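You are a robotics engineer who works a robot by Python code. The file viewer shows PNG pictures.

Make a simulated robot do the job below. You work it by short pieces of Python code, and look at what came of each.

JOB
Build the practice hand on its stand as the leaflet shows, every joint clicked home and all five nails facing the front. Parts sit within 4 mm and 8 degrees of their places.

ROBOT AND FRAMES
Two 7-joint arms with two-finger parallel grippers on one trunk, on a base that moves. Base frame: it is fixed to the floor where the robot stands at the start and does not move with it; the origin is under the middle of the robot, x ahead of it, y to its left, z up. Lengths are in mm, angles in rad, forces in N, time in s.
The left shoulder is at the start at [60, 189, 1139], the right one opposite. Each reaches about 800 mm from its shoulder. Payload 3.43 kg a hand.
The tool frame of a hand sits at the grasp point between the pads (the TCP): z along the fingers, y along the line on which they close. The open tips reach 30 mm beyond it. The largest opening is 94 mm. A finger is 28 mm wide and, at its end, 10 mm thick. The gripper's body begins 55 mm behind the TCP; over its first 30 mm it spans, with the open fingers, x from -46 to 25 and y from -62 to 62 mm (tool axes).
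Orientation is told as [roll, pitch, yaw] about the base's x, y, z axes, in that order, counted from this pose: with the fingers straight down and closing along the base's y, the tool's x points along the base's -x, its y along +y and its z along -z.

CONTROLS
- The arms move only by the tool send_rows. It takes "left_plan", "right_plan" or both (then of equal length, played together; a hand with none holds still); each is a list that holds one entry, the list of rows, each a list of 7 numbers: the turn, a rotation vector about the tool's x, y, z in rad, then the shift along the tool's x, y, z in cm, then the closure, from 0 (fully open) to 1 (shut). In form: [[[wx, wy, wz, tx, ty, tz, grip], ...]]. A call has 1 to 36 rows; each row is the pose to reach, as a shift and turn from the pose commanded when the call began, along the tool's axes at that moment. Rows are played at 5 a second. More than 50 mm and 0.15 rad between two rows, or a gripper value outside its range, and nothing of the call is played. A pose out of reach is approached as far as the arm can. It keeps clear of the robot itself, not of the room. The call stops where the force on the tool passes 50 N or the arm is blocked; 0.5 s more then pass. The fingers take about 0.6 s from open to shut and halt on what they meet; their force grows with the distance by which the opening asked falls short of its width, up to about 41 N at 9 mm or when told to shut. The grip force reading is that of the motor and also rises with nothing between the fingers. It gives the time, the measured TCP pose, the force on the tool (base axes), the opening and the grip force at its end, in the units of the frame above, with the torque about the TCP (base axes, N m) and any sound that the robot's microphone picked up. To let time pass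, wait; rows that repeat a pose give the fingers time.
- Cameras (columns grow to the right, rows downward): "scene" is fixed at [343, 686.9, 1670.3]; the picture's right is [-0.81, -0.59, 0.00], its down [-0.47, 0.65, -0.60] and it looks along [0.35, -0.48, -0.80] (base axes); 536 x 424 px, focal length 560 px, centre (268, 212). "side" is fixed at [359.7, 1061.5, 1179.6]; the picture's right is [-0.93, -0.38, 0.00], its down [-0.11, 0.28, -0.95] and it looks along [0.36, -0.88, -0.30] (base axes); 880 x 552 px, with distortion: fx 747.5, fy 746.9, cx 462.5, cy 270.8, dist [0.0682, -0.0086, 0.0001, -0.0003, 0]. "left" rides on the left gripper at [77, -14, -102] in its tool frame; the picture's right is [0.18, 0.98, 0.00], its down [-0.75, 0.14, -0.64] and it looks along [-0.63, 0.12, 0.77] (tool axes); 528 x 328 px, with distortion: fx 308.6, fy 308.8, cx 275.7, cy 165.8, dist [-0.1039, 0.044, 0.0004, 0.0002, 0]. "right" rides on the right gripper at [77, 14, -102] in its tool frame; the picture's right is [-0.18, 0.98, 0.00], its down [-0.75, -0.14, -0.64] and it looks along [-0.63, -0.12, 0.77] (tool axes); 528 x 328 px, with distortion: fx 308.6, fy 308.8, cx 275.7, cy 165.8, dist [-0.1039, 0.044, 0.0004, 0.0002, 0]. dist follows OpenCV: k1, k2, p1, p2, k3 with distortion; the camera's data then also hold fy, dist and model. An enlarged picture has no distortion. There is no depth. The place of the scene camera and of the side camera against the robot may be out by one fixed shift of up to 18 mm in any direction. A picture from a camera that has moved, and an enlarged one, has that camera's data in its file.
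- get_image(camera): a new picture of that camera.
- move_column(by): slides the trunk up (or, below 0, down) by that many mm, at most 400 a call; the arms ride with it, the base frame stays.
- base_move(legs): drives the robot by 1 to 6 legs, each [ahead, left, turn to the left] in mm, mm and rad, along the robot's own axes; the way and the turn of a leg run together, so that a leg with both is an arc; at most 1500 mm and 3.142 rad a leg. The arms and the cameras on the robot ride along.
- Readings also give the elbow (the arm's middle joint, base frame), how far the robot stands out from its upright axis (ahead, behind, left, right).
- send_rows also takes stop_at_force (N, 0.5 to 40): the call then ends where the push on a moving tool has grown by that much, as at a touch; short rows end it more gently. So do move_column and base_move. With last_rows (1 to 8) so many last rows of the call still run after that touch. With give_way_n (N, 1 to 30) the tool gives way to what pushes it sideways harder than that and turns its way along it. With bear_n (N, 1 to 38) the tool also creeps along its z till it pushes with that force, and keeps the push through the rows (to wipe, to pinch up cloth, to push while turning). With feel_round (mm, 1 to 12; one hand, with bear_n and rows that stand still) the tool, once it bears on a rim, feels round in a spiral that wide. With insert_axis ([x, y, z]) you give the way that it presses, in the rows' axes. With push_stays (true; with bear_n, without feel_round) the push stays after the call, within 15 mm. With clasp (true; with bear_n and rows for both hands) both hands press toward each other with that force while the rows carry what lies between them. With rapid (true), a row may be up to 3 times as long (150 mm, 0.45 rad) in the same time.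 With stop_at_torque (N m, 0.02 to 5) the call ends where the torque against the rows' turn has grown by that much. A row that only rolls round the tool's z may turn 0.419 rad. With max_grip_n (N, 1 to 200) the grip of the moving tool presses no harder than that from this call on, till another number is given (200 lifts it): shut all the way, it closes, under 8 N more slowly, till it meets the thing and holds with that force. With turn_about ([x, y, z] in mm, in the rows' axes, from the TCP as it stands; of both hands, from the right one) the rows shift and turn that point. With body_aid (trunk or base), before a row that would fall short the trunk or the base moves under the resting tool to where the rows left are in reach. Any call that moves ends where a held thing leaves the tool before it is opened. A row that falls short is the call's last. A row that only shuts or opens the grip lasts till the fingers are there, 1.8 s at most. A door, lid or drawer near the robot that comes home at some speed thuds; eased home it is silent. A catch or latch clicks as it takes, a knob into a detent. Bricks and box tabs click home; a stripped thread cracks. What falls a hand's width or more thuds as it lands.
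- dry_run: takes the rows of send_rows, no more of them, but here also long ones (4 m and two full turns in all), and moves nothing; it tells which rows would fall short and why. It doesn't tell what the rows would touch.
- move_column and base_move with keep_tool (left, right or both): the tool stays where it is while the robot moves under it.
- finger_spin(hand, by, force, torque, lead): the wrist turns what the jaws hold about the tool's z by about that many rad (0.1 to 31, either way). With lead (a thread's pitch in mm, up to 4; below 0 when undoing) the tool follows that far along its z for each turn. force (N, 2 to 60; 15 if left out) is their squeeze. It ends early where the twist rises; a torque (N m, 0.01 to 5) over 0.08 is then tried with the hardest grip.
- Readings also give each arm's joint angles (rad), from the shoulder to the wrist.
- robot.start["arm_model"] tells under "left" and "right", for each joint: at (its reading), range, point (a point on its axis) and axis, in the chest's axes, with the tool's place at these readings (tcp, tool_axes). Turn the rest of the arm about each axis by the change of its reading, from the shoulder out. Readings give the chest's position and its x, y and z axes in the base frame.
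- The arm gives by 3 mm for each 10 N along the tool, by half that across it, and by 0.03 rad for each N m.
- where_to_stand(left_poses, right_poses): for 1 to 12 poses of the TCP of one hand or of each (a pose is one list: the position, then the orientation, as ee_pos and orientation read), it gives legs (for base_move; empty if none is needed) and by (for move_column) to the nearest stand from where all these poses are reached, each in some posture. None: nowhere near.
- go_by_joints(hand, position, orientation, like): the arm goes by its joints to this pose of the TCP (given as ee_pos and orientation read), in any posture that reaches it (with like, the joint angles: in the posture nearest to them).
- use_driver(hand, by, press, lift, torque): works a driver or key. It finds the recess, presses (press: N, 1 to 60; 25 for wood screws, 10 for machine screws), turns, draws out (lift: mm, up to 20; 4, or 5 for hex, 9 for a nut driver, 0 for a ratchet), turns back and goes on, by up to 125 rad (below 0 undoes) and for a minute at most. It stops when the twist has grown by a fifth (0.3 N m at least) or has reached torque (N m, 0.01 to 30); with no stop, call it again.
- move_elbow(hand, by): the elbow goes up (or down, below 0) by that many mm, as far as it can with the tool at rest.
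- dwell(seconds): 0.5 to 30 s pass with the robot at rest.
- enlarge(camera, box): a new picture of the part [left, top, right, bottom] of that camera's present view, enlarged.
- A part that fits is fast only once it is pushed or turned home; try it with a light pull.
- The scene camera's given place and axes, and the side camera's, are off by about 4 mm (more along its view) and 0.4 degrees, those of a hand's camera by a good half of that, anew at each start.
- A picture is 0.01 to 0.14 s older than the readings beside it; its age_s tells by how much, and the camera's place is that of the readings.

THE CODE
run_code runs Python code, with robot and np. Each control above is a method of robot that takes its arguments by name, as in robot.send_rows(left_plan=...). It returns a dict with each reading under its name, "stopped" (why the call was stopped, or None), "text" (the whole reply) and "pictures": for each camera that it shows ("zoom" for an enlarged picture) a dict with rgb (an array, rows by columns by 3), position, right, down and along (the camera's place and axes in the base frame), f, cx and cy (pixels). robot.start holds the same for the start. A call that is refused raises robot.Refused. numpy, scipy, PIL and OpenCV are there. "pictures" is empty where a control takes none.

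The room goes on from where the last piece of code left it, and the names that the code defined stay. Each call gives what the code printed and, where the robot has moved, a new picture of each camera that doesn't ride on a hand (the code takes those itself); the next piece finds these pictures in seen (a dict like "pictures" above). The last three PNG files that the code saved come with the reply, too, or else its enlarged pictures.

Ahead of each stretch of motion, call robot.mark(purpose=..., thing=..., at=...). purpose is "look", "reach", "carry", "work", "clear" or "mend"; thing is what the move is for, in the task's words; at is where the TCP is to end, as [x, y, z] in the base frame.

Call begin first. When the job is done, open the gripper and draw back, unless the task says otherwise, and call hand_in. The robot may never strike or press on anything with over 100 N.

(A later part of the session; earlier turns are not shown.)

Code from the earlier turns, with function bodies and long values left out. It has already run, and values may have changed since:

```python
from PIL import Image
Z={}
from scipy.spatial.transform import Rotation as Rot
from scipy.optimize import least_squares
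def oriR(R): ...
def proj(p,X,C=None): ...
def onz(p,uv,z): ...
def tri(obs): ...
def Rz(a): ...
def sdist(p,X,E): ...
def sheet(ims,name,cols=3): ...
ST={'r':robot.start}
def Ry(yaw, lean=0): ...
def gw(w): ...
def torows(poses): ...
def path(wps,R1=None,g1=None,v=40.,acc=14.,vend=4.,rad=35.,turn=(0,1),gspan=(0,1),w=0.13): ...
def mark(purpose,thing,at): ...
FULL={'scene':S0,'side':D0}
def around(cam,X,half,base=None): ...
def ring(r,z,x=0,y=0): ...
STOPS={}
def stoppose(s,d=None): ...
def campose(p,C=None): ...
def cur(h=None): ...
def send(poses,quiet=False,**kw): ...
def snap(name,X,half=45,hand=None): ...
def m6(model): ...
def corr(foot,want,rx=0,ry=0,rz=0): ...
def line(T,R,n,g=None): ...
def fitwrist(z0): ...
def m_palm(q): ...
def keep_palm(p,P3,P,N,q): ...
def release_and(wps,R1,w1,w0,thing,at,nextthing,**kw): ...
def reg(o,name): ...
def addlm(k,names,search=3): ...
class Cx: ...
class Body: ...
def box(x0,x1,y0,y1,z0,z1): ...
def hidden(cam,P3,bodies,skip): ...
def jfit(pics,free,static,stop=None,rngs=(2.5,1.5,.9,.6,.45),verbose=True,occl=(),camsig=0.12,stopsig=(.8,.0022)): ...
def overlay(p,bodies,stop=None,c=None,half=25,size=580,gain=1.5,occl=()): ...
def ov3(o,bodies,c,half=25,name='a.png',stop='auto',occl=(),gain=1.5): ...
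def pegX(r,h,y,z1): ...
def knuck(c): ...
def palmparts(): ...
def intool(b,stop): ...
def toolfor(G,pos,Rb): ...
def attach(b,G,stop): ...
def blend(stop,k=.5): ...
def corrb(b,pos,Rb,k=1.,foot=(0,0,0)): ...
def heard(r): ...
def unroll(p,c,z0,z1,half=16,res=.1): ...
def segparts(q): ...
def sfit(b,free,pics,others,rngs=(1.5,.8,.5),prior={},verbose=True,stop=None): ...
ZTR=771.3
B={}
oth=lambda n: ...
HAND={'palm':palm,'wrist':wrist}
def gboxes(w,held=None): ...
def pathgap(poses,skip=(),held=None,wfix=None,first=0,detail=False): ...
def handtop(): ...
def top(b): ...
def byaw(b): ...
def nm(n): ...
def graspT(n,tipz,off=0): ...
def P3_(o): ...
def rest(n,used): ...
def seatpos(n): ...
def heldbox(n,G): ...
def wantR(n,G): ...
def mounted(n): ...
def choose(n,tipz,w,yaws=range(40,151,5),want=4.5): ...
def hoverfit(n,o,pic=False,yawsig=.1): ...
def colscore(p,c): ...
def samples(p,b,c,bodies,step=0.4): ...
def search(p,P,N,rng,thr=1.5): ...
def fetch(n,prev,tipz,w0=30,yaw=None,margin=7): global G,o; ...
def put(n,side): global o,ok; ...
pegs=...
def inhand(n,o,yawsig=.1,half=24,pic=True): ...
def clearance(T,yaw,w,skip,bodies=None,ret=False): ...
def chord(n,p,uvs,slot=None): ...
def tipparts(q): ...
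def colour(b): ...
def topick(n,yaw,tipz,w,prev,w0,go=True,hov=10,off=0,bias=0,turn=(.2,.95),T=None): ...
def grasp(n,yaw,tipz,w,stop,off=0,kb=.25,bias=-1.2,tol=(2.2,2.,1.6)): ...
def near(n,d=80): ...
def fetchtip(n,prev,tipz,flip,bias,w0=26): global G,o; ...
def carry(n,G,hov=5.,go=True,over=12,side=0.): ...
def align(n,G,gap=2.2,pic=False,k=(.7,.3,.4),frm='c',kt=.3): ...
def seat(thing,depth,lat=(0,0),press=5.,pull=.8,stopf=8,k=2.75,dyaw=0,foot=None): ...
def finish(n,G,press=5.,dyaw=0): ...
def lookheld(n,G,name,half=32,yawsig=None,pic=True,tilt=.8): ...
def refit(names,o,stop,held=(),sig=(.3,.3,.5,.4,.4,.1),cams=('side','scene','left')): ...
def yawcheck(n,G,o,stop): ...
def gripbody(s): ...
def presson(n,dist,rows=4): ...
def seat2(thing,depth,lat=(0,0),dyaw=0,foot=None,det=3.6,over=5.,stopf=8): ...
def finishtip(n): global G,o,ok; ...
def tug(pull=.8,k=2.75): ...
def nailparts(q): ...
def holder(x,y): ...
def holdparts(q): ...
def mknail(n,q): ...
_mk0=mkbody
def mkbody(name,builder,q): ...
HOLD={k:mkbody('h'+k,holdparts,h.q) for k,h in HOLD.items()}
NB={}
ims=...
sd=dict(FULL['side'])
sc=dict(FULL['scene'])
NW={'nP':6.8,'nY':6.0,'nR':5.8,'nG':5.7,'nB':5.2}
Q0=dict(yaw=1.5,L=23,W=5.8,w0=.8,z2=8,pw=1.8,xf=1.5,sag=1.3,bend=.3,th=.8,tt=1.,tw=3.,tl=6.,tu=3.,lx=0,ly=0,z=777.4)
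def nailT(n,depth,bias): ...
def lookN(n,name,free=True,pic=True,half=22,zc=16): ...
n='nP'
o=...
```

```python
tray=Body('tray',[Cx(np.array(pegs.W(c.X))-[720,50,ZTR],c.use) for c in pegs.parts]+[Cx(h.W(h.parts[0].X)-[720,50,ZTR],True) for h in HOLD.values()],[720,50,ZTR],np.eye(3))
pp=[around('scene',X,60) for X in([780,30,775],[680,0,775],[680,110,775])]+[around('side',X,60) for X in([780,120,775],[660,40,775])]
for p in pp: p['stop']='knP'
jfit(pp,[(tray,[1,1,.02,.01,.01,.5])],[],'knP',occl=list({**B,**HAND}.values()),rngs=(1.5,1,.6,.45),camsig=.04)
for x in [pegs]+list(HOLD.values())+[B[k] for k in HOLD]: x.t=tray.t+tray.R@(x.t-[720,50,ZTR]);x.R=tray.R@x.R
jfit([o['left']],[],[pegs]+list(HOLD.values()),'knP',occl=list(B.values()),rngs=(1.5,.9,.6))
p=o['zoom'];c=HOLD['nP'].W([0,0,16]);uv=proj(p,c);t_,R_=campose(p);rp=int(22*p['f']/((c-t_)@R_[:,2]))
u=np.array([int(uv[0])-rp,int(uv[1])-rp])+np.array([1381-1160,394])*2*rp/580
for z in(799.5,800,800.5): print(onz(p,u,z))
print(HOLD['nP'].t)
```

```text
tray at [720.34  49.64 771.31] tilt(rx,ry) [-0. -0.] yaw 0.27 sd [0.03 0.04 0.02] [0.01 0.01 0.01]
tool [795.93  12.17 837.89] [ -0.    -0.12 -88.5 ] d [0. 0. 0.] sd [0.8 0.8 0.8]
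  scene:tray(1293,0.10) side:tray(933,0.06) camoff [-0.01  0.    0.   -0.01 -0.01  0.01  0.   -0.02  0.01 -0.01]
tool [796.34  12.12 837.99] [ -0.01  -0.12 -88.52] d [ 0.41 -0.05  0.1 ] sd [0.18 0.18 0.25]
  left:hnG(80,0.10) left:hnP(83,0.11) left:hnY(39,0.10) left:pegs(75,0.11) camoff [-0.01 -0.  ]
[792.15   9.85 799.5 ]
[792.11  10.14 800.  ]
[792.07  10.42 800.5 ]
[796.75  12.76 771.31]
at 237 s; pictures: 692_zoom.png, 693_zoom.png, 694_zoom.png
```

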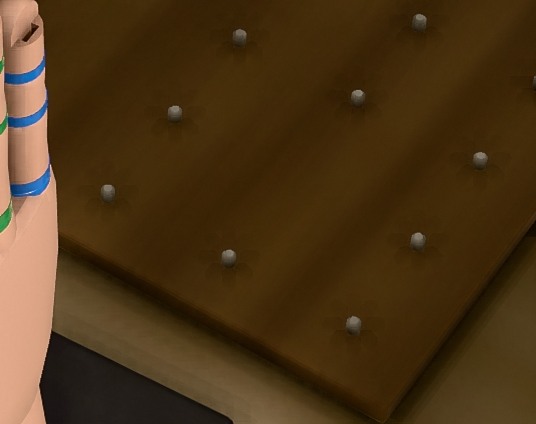

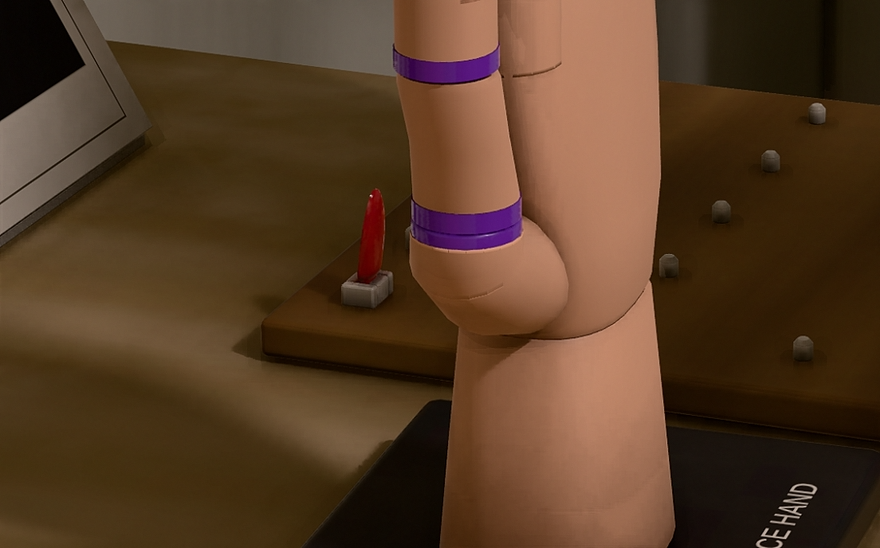

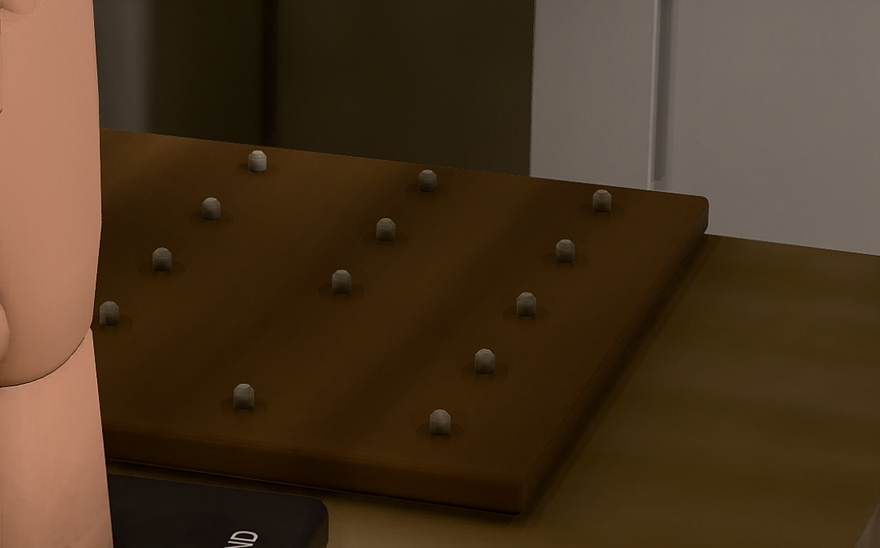

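```python
blend('knP',.4);T=nailT('nP',6.0,0)+[0,-1,0];R1=Ry(-88.3);mark('reach',nm('nP'),T)
P=path([T],R1,gw(20),v=6,acc=3,vend=1.0,gspan=(0,.3));print(len(P));send(P)
o=lookN('nP','dnP');print(T)
```

```text
err [ 0.7  -0.61  0.97] [-0.12  0.01 -0.02]
4
t 238.5 pos [795.5, 13.0, 824.7] ori [ -0.06  -0.06 -88.46] F [-0.5, 0.4, 0.3]  T [-0.02, 0.05, -0.04] w 20.4 gf 0.1 stop None
    cmd [796.15  11.74 824.41] [  0.    0.  -88.3]
nP at [796.46  13.22 777.33] tilt(rx,ry) [ -5.73 -13.34] yaw 4.52 sd [0.1  0.24 0.14] [0.98 0.42 0.65]
tool [795.64  12.48 824.38] [ -0.03  -0.08 -88.52] d [0.16 0.06 0.04] sd [0.13 0.12 0.19]
  left:hnG(109,0.06) left:hnP(179,0.08) left:hnY(115,0.10) left:nP(136,0.15) left:pegs(76,0.11) scene:hnG(79,0.12) scene:hnP(66,0.18) scene:nP(35,0.19) scene:pegs(144,0.09) camoff [ 0.03  0.07 -0.04 -0.06 -0.02 -0.06]
[796.15  11.74 824.41]
at 239 s; pictures: scene, side, a.png
```

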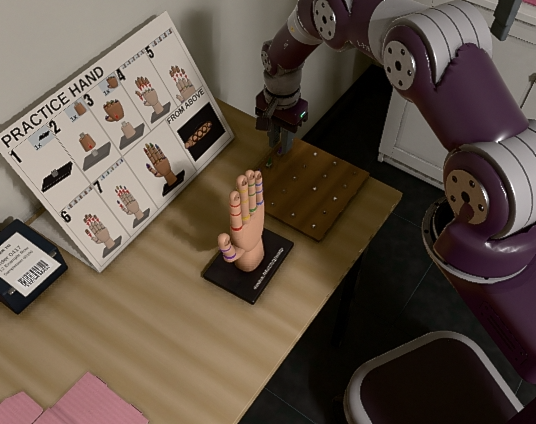

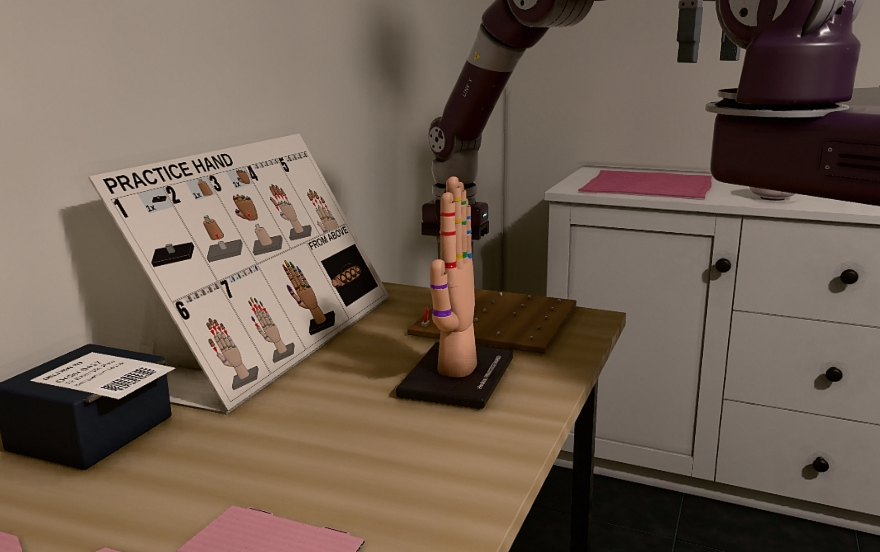

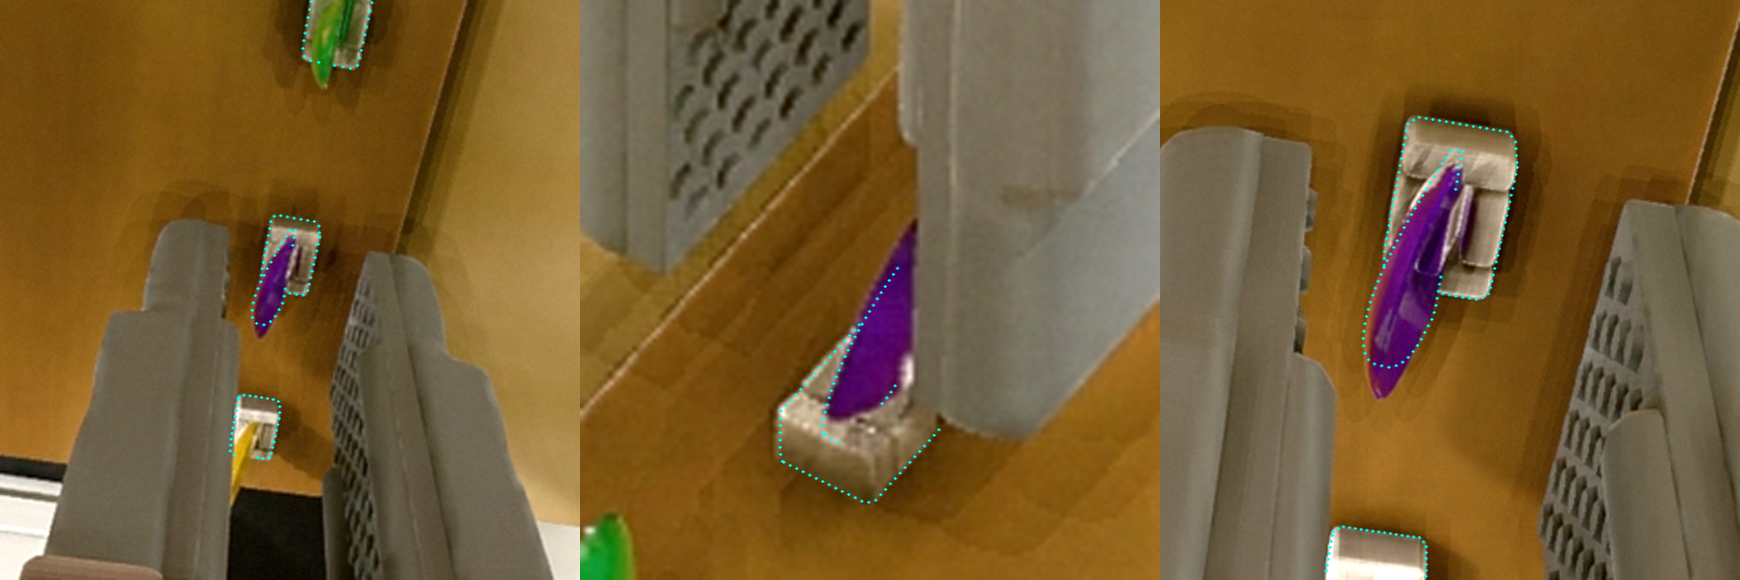

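```python
t,R=cur();send([(t,R,gw(10)),(t,R,1.0)])
b=B['nP'];h=HOLD['nP'];b.R=h.R.copy();b.t=h.t+[0,0,6.1]
o=lookN('nP','gnP',free=False)
```

```text
t 239.5 pos [795.3, 12.6, 825.0] ori [  0.11   0.34 -88.52] F [-1.0, 0.4, 0.5] [-0.26, 0.46, 0.58] T [0.0, 0.06, 0.01] w 0.6 gf 40.2 stop None
    cmd [796.15  11.74 824.41] [  0.    0.  -88.3]
tool [795.41  12.13 824.89] [  0.14   0.24 -88.5 ] d [ 0.24 -0.25  0.17] sd [0.15 0.14 0.24]
  left:hnG(110,0.07) left:hnP(63,0.06) left:pegs(77,0.07) scene:hnG(80,0.13) scene:hnP(66,0.12) scene:hnY(46,0.13) scene:pegs(145,0.12) camoff [ 0.02  0.06 -0.03 -0.07 -0.02 -0.09]
at 240 s; pictures: scene, side, a.png
```

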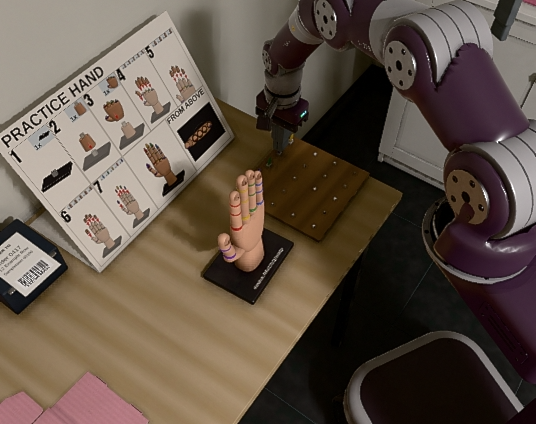

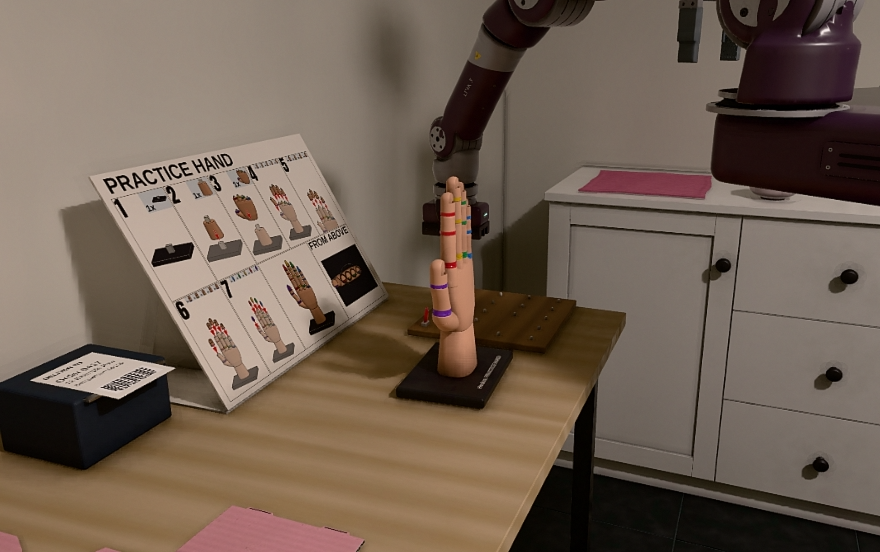

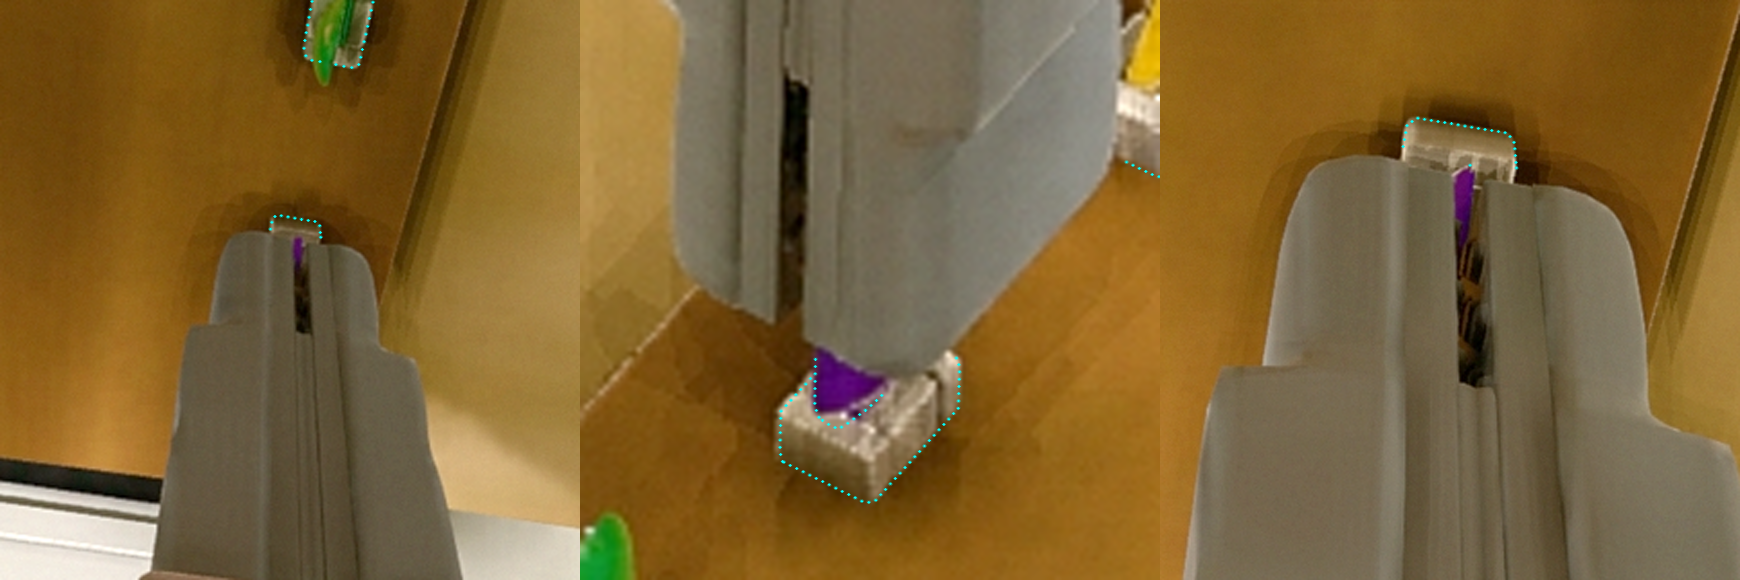

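```python
def slot(n):
    b=HAND['t'+n[1]];return b.W([-b.q['dc']-1.15,0,b.q['zl']]),b.R
t_,R_=stoppose(STOPS['gnP']);b=B['nP'];l=R_.T@(b.t-t_);print(l)
G=intool(b,'gnP');blend('gnP',.3)
f,Rs=slot('nP');print(f,np.degrees(np.arctan2(Rs[1,0],Rs[0,0])))
T,R=toolfor(G,f+Rs@[-4.5,1.5,6+6],Rz(np.radians(6.3)));print(T,np.degrees(oriR(R)))
t=cur()[0];zc=1004
P=path([t+[0,0,70],[765,200,zc],[738,T[1]+6,zc],[T[0],T[1],zc],T],R,1.0,v=36,acc=9,vend=2.5,rad=[35,60,35,14],turn=(.1,.7))
gap=pathgap(P,['nP'],heldbox('nP',G),wfix=1);print(len(P),gap);print(robot.dry_run(left_plan=[torows(P)])['text'][:300])
```

```text
[ 0.4   1.24 47.48]
err [-0.74  0.39  0.48] [ 0.24 -0.13 -0.2 ]
[676.77 330.84 921.08] 7.251175438539959
[670.83 331.03 980.56] [  0.14   0.24 -83.97]
gaps 20.8nY 23.5nY 29.7nY 38.6nG 53.7nG 68.1tB 57.4tG 53.9tG 53.8tY 46.1tB 39.2tY 35.3tY 29.6tR 16.1tR 12.5tR 9.3tP 4.2tP 4.4tP
18 4.2
every row is in reach
at 240 s; pictures: scene, side
```

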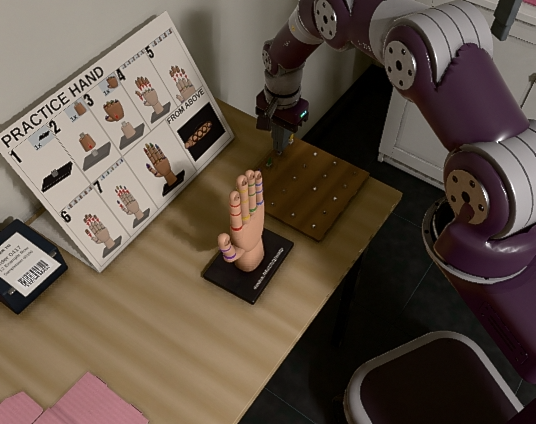

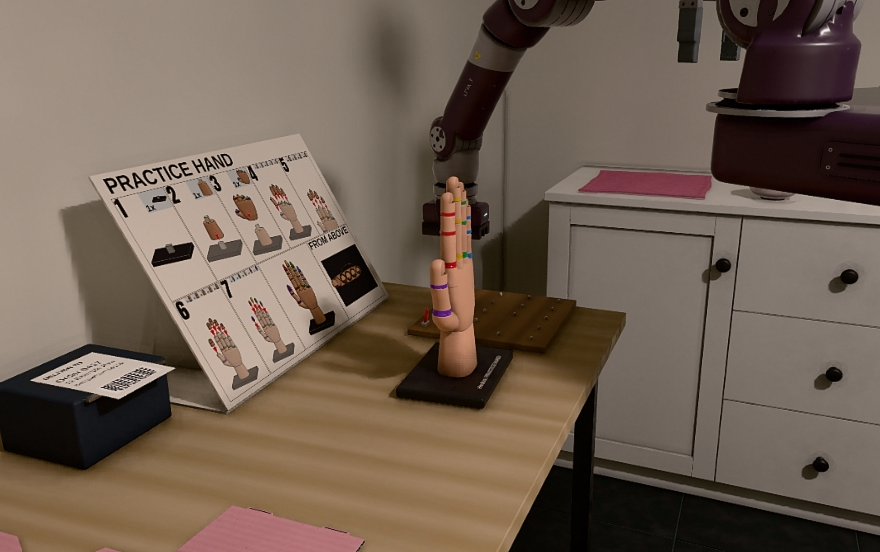

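```python
zc=1008;T=T+Rs@[-1,0,1]
P=path([t+[0,0,70],[768,200,zc],[742,T[1]+16,zc],[T[0]-2,T[1]+6,zc],T],R,1.0,v=34,acc=8,vend=2.,rad=[35,60,35,14],turn=(.1,.7))
gap=pathgap(P,['nP'],heldbox('nP',G),wfix=1);print(len(P),gap)
mark('carry',nm('nP'),T+Rs@[5.5,-1.5,-13]);send(P)
c=f+[0,0,12];o=snap('cnP',c,42,hand=(c,50));attach(b,G,'cnP')
st=[x for k,x in HAND.items() if k!='wrist']
jfit([o['left']],[],st,'cnP',occl=[b],rngs=(2.5,1.5,.8),stopsig=(.9,.0016));attach(b,G,'cnP')
o['zoom']=around('left',c,24,o['full']);o['zoom']['stop']='cnP'
sheet([overlay(o[k],[HAND['tP']],'cnP',c+[0,0,3],24,size=640,occl=[b],gain=1.9) for k in('side','scene','zoom')],'a.png')
```

```text
gaps 20.7nY 22.9nY 28.5nY 36.0nG 48.6nG 65.5nG 66.3tB 57.2tG 57.3tG 58.2tY 49.9tG 43.2tY 40.0tY 37.4tR 29.0tR 20.5tR 17.0tP 9.5tP 5.7tP 5.5tP
20 5.5
t 241.1 pos [791.2, 34.6, 902.8] ori [  0.23  -0.11 -88.06] F [-0.6, 0.4, 0.3]  T [0.0, 0.0, -0.01] w 0.1 gf 28.1 stop stopped in row 6 (left hand): the held thing left the tool; the commanded pose is now the measured one
    ['heard: thud', 'stopped in row 6 (left hand): the held thing left the tool; the commanded pose is now the measured one']
    cmd [791.2  34.6 902.8] [  0.04   0.07 -88.36]
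Traceback (most recent call last):
  File "code112", line 7, in <module>
    jfit([o['left']],[],st,'cnP',occl=[b],rngs=(2.5,1.5,.8),stopsig=(.9,.0016));attach(b,G,'cnP')
    ~~~~^^^^^^^^^^^^^^^^^^^^^^^^^^^^^^^^^^^^^^^^^^^^^^^^^^^^^^^^^^^^^^^^^^^^^^^
  File "code34", line 74, in jfit
    J=np.concatenate(J);e=np.concatenate(e);wt=np.concatenate(wt);x=np.zeros(n)
ValueError: need at least one array to concatenate
at 241 s; pictures: scene, side, 713_zoom.png, 714_zoom.png, 715_zoom.png
```

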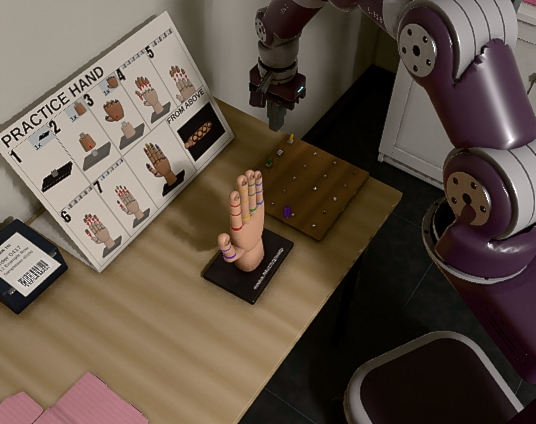

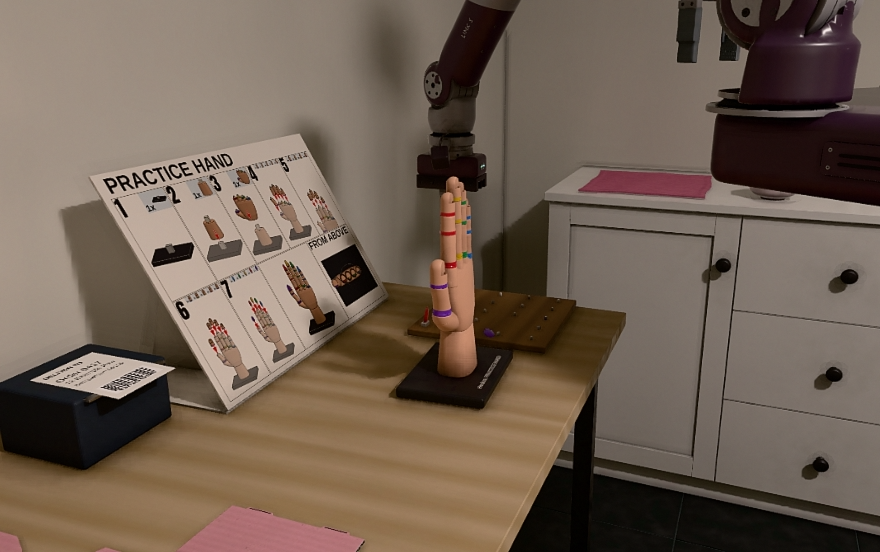

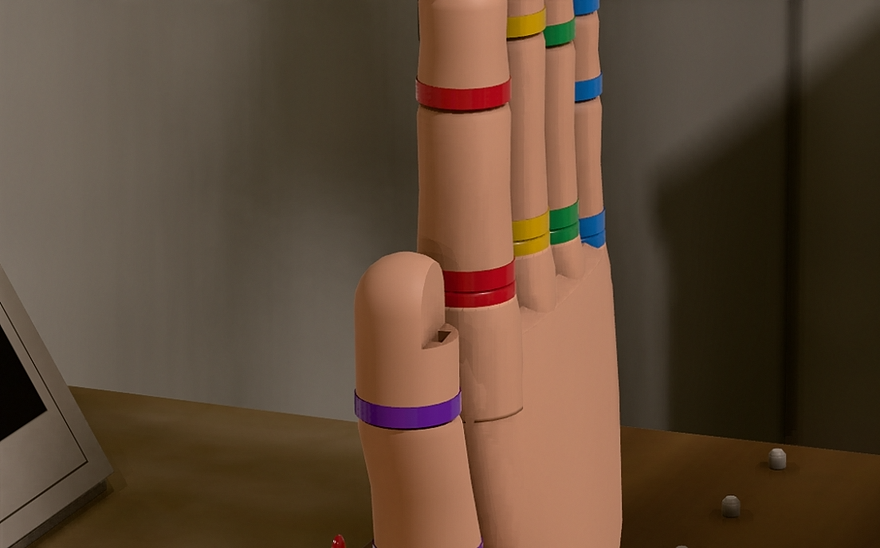

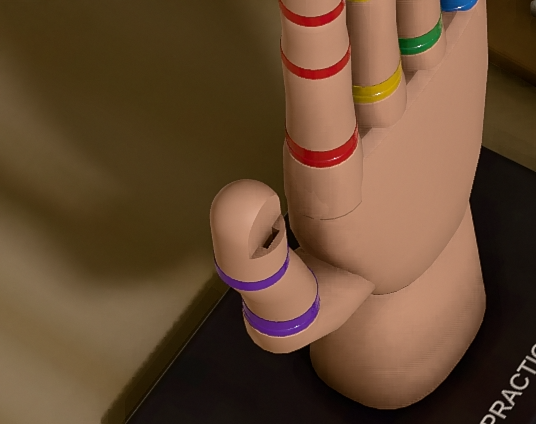

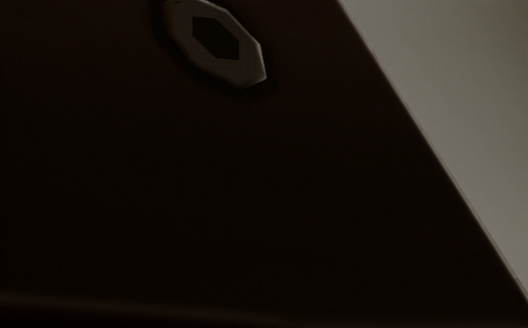

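```python
X=tri([(FULL['side'],(489,332)),(FULL['scene'],(287,212))]);print(X)
o=snap('drop',X,30,hand=(X,30))
sheet([overlay(o[k],[],'drop',X,26,size=640,gain=2.3) for k in('side','scene','left')],'a.png')
Image.fromarray(np.clip(np.asarray(o['full']['rgb']).astype(float)*1.8,0,255).astype(np.uint8)).resize((1584,984),Image.BICUBIC).save('b.png')
print(ST['r']['text'])
```

```text
[694.59 133.24 774.32]
time: 241.1
left_ee_pos: [791.2, 34.6, 902.8]
left_orientation: [0.004, -0.002, -1.537]
left_wrist_force: [-0.6, 0.4, 0.3]
left_torque: [0.0, 0.0, -0.01]
left_gripper_width: 0.1
left_finger_force: 28.1
left_joint angles: [0.086, 0.887, 0.492, 1.119, 0.003, 0.635, -1.112]
left_elbow: [612.7, 116.9, 1304.3]
right_ee_pos: [456.8, -153.3, 1163.4]
right_orientation: [0.0, 0.003, -0.514]
right_wrist_force: [-1.2, -0.4, -0.1]
right_torque: [0.01, -0.03, 0.01]
right_gripper_width: 94.0
right_finger_force: 0.1
right_joint angles: [-0.316, -0.002, 0.169, 2.107, 0.0, 0.867, 0.318]
right_elbow: [227.0, -105.5, 1515.3]
left joints allow a turn about the tool's z of: [1.745, -4.014]
trunk travel left (down, up): [-781.0, 209.0]
robot x, y, heading: [210.4, 96.7, -0.517]
stands out: [591.0, 263.0, 313.0, 272.0]
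chest position: [215.2, 98.1, 1208.1]
chest axes: [[0.8711, -0.4911, -0.003], [0.4911, 0.8711, 0.0003], [0.0025, -0.0017, 1.0]]
heard: thud
stopped in row 6 (left hand): the held thing left the tool; the commanded pose is now the measured one
at 241 s; pictures: a.png, b.png
```

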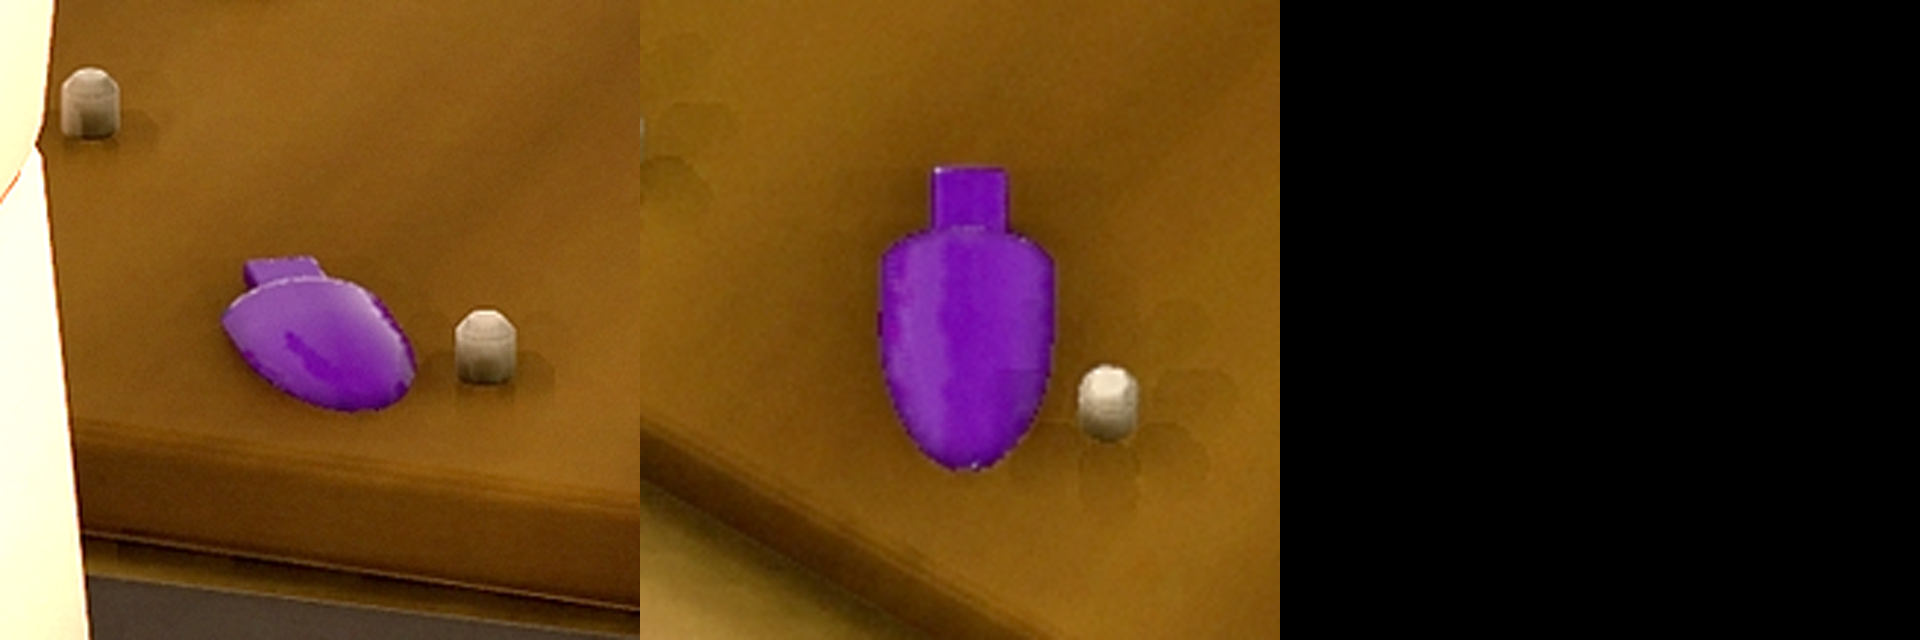

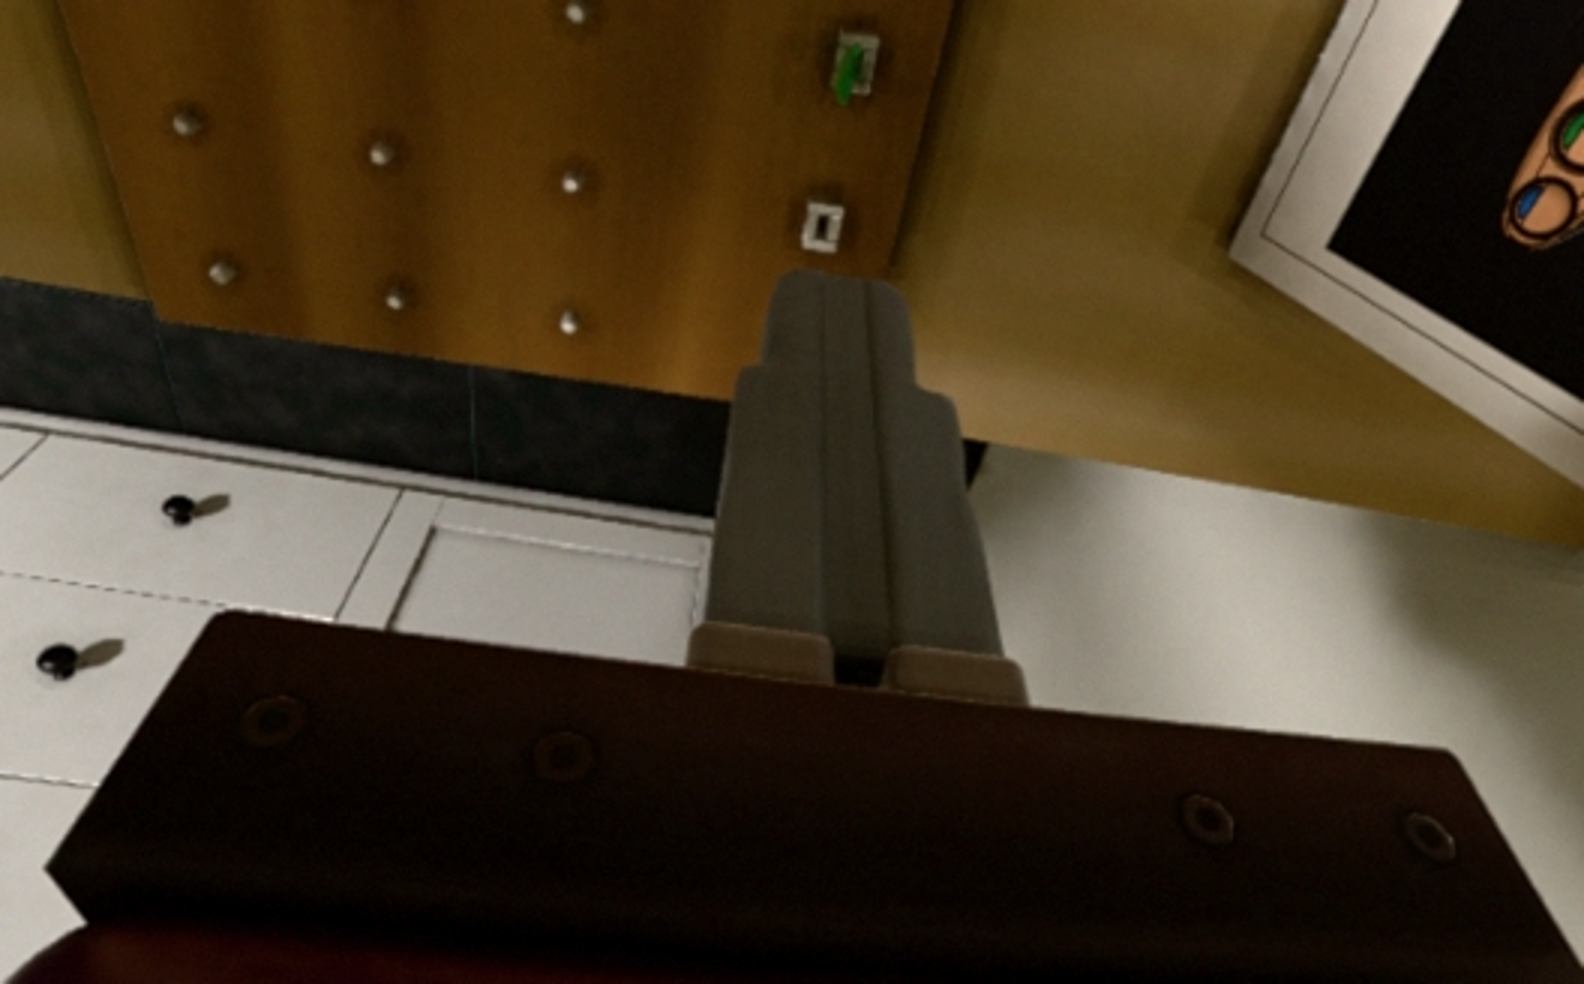

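```python
def nailparts(q):
    L,W=q['L'],q['W'];zs=np.sort(np.r_[0,1,2.5,np.linspace(4,L,16)[:-1],L-.6,L-.2,L]);X=[]
    for z in zs:
        w=W*(q['w0']+(1-q['w0'])*np.sin(min(z/3.,1)*np.pi/2))
        u=np.clip((z-q['z2'])/(L-q['z2']),0,1);w*=max(1-u**q['pw'],0)**.5+1e-3
        for v in np.linspace(-1,1,13):
            xf=-q['xf']+q['sag']*(v*w/W)**2+q['bend']*(z/L)**2;zz=z+q['cut']*(v*w/W)**2*max(1-z/4,0)
            X.append([xf,v*w,zz])
            if abs(v)==1: X.append([xf+q['th'],v*w,zz])
    Tb=box(-q['tt'],q['tt'],-q['tw'],q['tw'],-q['tl'],q['tu'])
    return [(np.array(X),True,None,1.),(Tb,True,lambda l:l[:,2]<-.8,1.)]
def nbody(n,q,t,R):
    b=Body(n,[Cx(X,u,k,w=w) for X,u,k,w in nailparts(q)],np.array(t,float),R);b.q=q
    for c in b.parts: c.col=(n[1],1)
    return b
def gfit(views,prior,rngs=(1.5,1,.7,.5),psig=(1,1,1,5,5,5),verbose=True,usecol=True):
    """views: list of (body,pics,others); shared shape parameters, own pose each"""
    q=dict(views[0][0].q);q0=dict(q);ks=list(prior);bs=[v[0] for v in views];tot=np.zeros(6*len(bs));sg=np.tile(np.r_[psig[:3],np.radians(psig[3:])],len(bs))
    for rg in rngs:
        obs=[]
        for j,(b0,pics,oth) in enumerate(views):
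            b=bs[j]=nbody(b0.name,q,bs[j].t,bs[j].R)
            for p in pics:
                allb=[b]+list(oth)+([gripbody(STOPS[p['stop']])] if 'stop' in p else [])
                for i,c in enumerate(b.parts):
                    if not usecol: c.col=None
                    sm=samples(p,b,c,allb)
                    if sm is None: continue
                    P3,P,N,mm=sm;off,ok,gm=search(p,P,N,max(rg/mm,1.6))
                    if ok.sum(): obs.append((j,p,i,(P+off[:,None]*N)[ok],mm,np.sqrt(np.clip(gm[ok]/8,.15,1))*.3/(.2+.6*mm)))
        base=np.array([q[k] for k in ks]);nk=len(ks)
        def res(x):
            w=dict(q);w.update(zip(ks,base+x[:nk]));ps=nailparts(w);out=[]
            for j,p,i,E,mm,wt in obs:
                d=x[nk+6*j:nk+6*j+6];R=Rot.from_rotvec(d[3:]).as_matrix()@bs[j].R;out.append(sdist(p,ps[i][0]@R.T+bs[j].t+d[:3],E)*mm*wt)
            return np.concatenate(out+[[(w[k]-q0[k])/prior[k]*.2 for k in ks],(tot+x[nk:])/sg*.2])
        r=least_squares(res,np.zeros(nk+6*len(bs)),loss='soft_l1',f_scale=max(.1,rg/5),max_nfev=15);x=r.x;q.update(zip(ks,base+x[:nk]));tot+=x[nk:]
        for j in range(len(bs)):
            d=x[nk+6*j:nk+6*j+6];bs[j]=nbody(bs[j].name,q,bs[j].t+d[:3],Rot.from_rotvec(d[3:]).as_matrix()@bs[j].R)
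    if verbose: print({k:round(float(q[k]),2) for k in ks},'med',round(float(np.median(np.abs(r.fun))),3),len(r.fun))
    return bs
Q0=dict(L=22,W=7.,w0=.97,z2=8,pw=2.2,xf=2.2,sag=2.,bend=.5,th=.8,tt=1.,tw=3.,tl=6.,tu=3.,cut=.5)
def px(p,c,half,uv,size=640):
    u=proj(p,c);t_,R_=campose(p);rp=int(half*p['f']/((np.array(c)-t_)@R_[:,2]));return np.array([int(u[0])-rp,int(u[1])-rp])+np.array(uv)*2*rp/size
a=onz(o['scene'],px(o['scene'],X,26,(970-640,167)),773.3);e=onz(o['scene'],px(o['scene'],X,26,(966-640,470)),772.5);print(a,e,np.linalg.norm(a-e))
zn=(e-a)*[1,1,0];zn/=np.linalg.norm(zn);xn=np.array([0,0,-1.]);Rn=np.c_[xn,np.cross(zn,xn),zn]
b=nbody('nP',dict(Q0),a+zn*6-[0,0,.8],Rn);DP=[o['side'],o['scene']]
b,=gfit([(b,DP,[pegs])],dict(L=1,W=1,w0=.1,z2=3,pw=.5,xf=1,sag=1,bend=1,th=.3,tt=.2,tw=.3,tl=.7,cut=1))
print(b.t,b.R,[b.W(c.X)[:,2].min() for c in b.parts],top(b))
sheet([overlay(p,[b,pegs],'drop',b.W([0,0,8]),18,size=900,gain=2.3) for p in DP],'a.png')
```

```text
[703.63 119.16 773.3 ] [686.76 144.01 772.5 ] 30.0421529802316
{'L': 24.1, 'W': 7.13, 'w0': -0.24, 'z2': 7.67, 'pw': 1.99, 'xf': 3.38, 'sag': 3.24, 'bend': 2.11, 'th': -0.0, 'tt': 0.86, 'tw': 2.99, 'tl': 5.49, 'cut': 1.03} med 0.076 304
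[700.51 123.68 772.11] [[ 0.09 -0.83 -0.55]
 [-0.02 -0.56  0.83]
 [-1.   -0.07 -0.07]] [np.float64(770.6144597880481), np.float64(770.8463397852566)] 775.4935652780906
at 241 s; pictures: a.png
```

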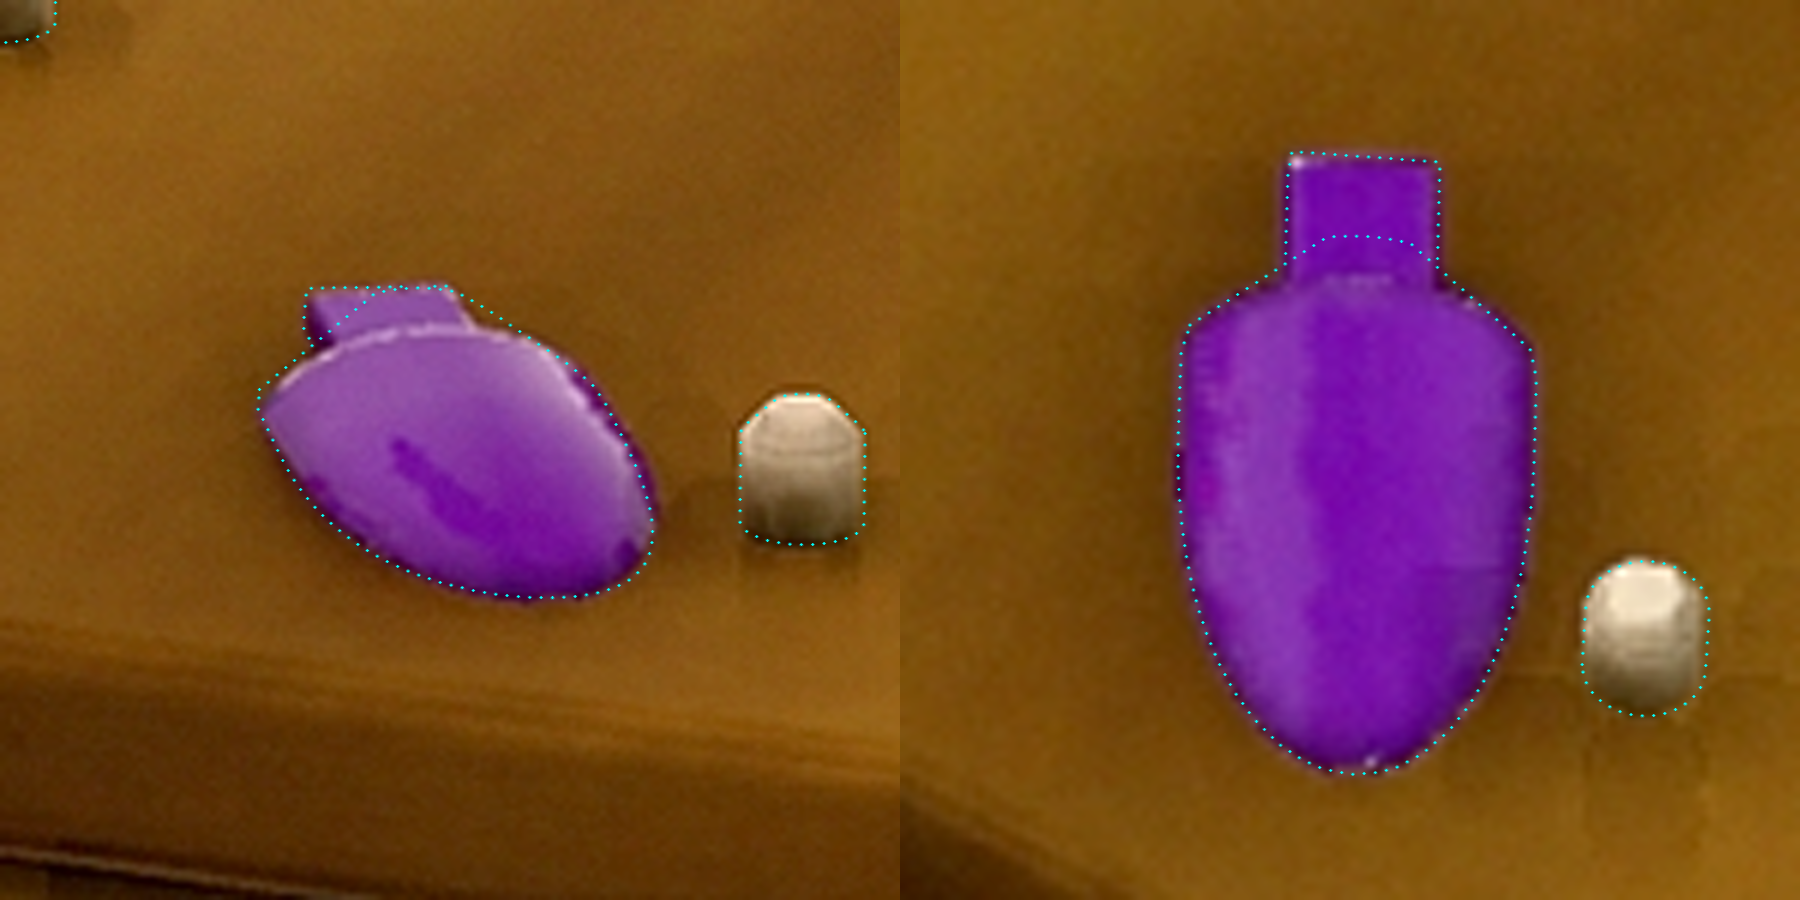

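```python
q=dict(Q0,w0=1.,cut=.6,W=7.1,sag=2.5,xf=2.6,bend=.8,th=.7,L=22.5,tl=6.5,pw=2.)
b=nbody('nP',q,a+zn*6.8-[0,0,.8],Rn)
h=mkbody('hnP',holdparts,HOLD['nP'].q)
b2=nbody('nP',q,h.t+[0,0,6.7],Rot.from_euler('y',-4,degrees=True).as_matrix()@h.R)
occ=[Body('m',[Cx(np.r_[ring(9,0),ring(9,33)],False)],onz(Z['side_trayL'],proj(Z['side_trayL'],h.t+[-5.5,0,8]),800)-[0,0,31],np.eye(3))]
b,b2=gfit([(b,DP,[pegs]),(b2,[Z['scene_tray']],[h])],dict(L=1,W=.5,z2=3,pw=.3,xf=.5,sag=.5,bend=.5,th=.15,tt=.1,tw=.2,tl=.7,cut=.5),rngs=(1,.7,.5,.4),psig=(1,1,.5,2,2,3))
print(b.t,b.R,[b.W(c.X)[:,2].min() for c in b.parts],top(b))
sheet([overlay(p,[b,pegs],'drop',b.W([0,0,8]),18,size=640,gain=2.3) for p in DP]+[overlay(Z['scene_tray'],[b2],None,b2.W([0,0,8]),18,size=640,gain=2,occl=[h])],'a.png')
zs=around('side',b.W([0,0,8]),10);sheet([overlay(zs,[],None,b.W([0,0,6]),12,size=1000,gain=2.6)],'b.png')
```

```text
{'L': 22.85, 'W': 7.1, 'z2': 7.6, 'pw': 1.93, 'xf': 2.36, 'sag': 2.23, 'bend': 2.16, 'th': 0.0, 'tt': 0.99, 'tw': 3.01, 'tl': 6.65, 'cut': 1.58} med 0.053 374
[699.87 124.67 772.13] [[ 0.05 -0.83 -0.55]
 [-0.   -0.56  0.83]
 [-1.   -0.04 -0.03]] [np.float64(771.1320112597933), np.float64(770.9237362789944)] 774.4845917293115
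at 241 s; pictures: a.png, b.png
```

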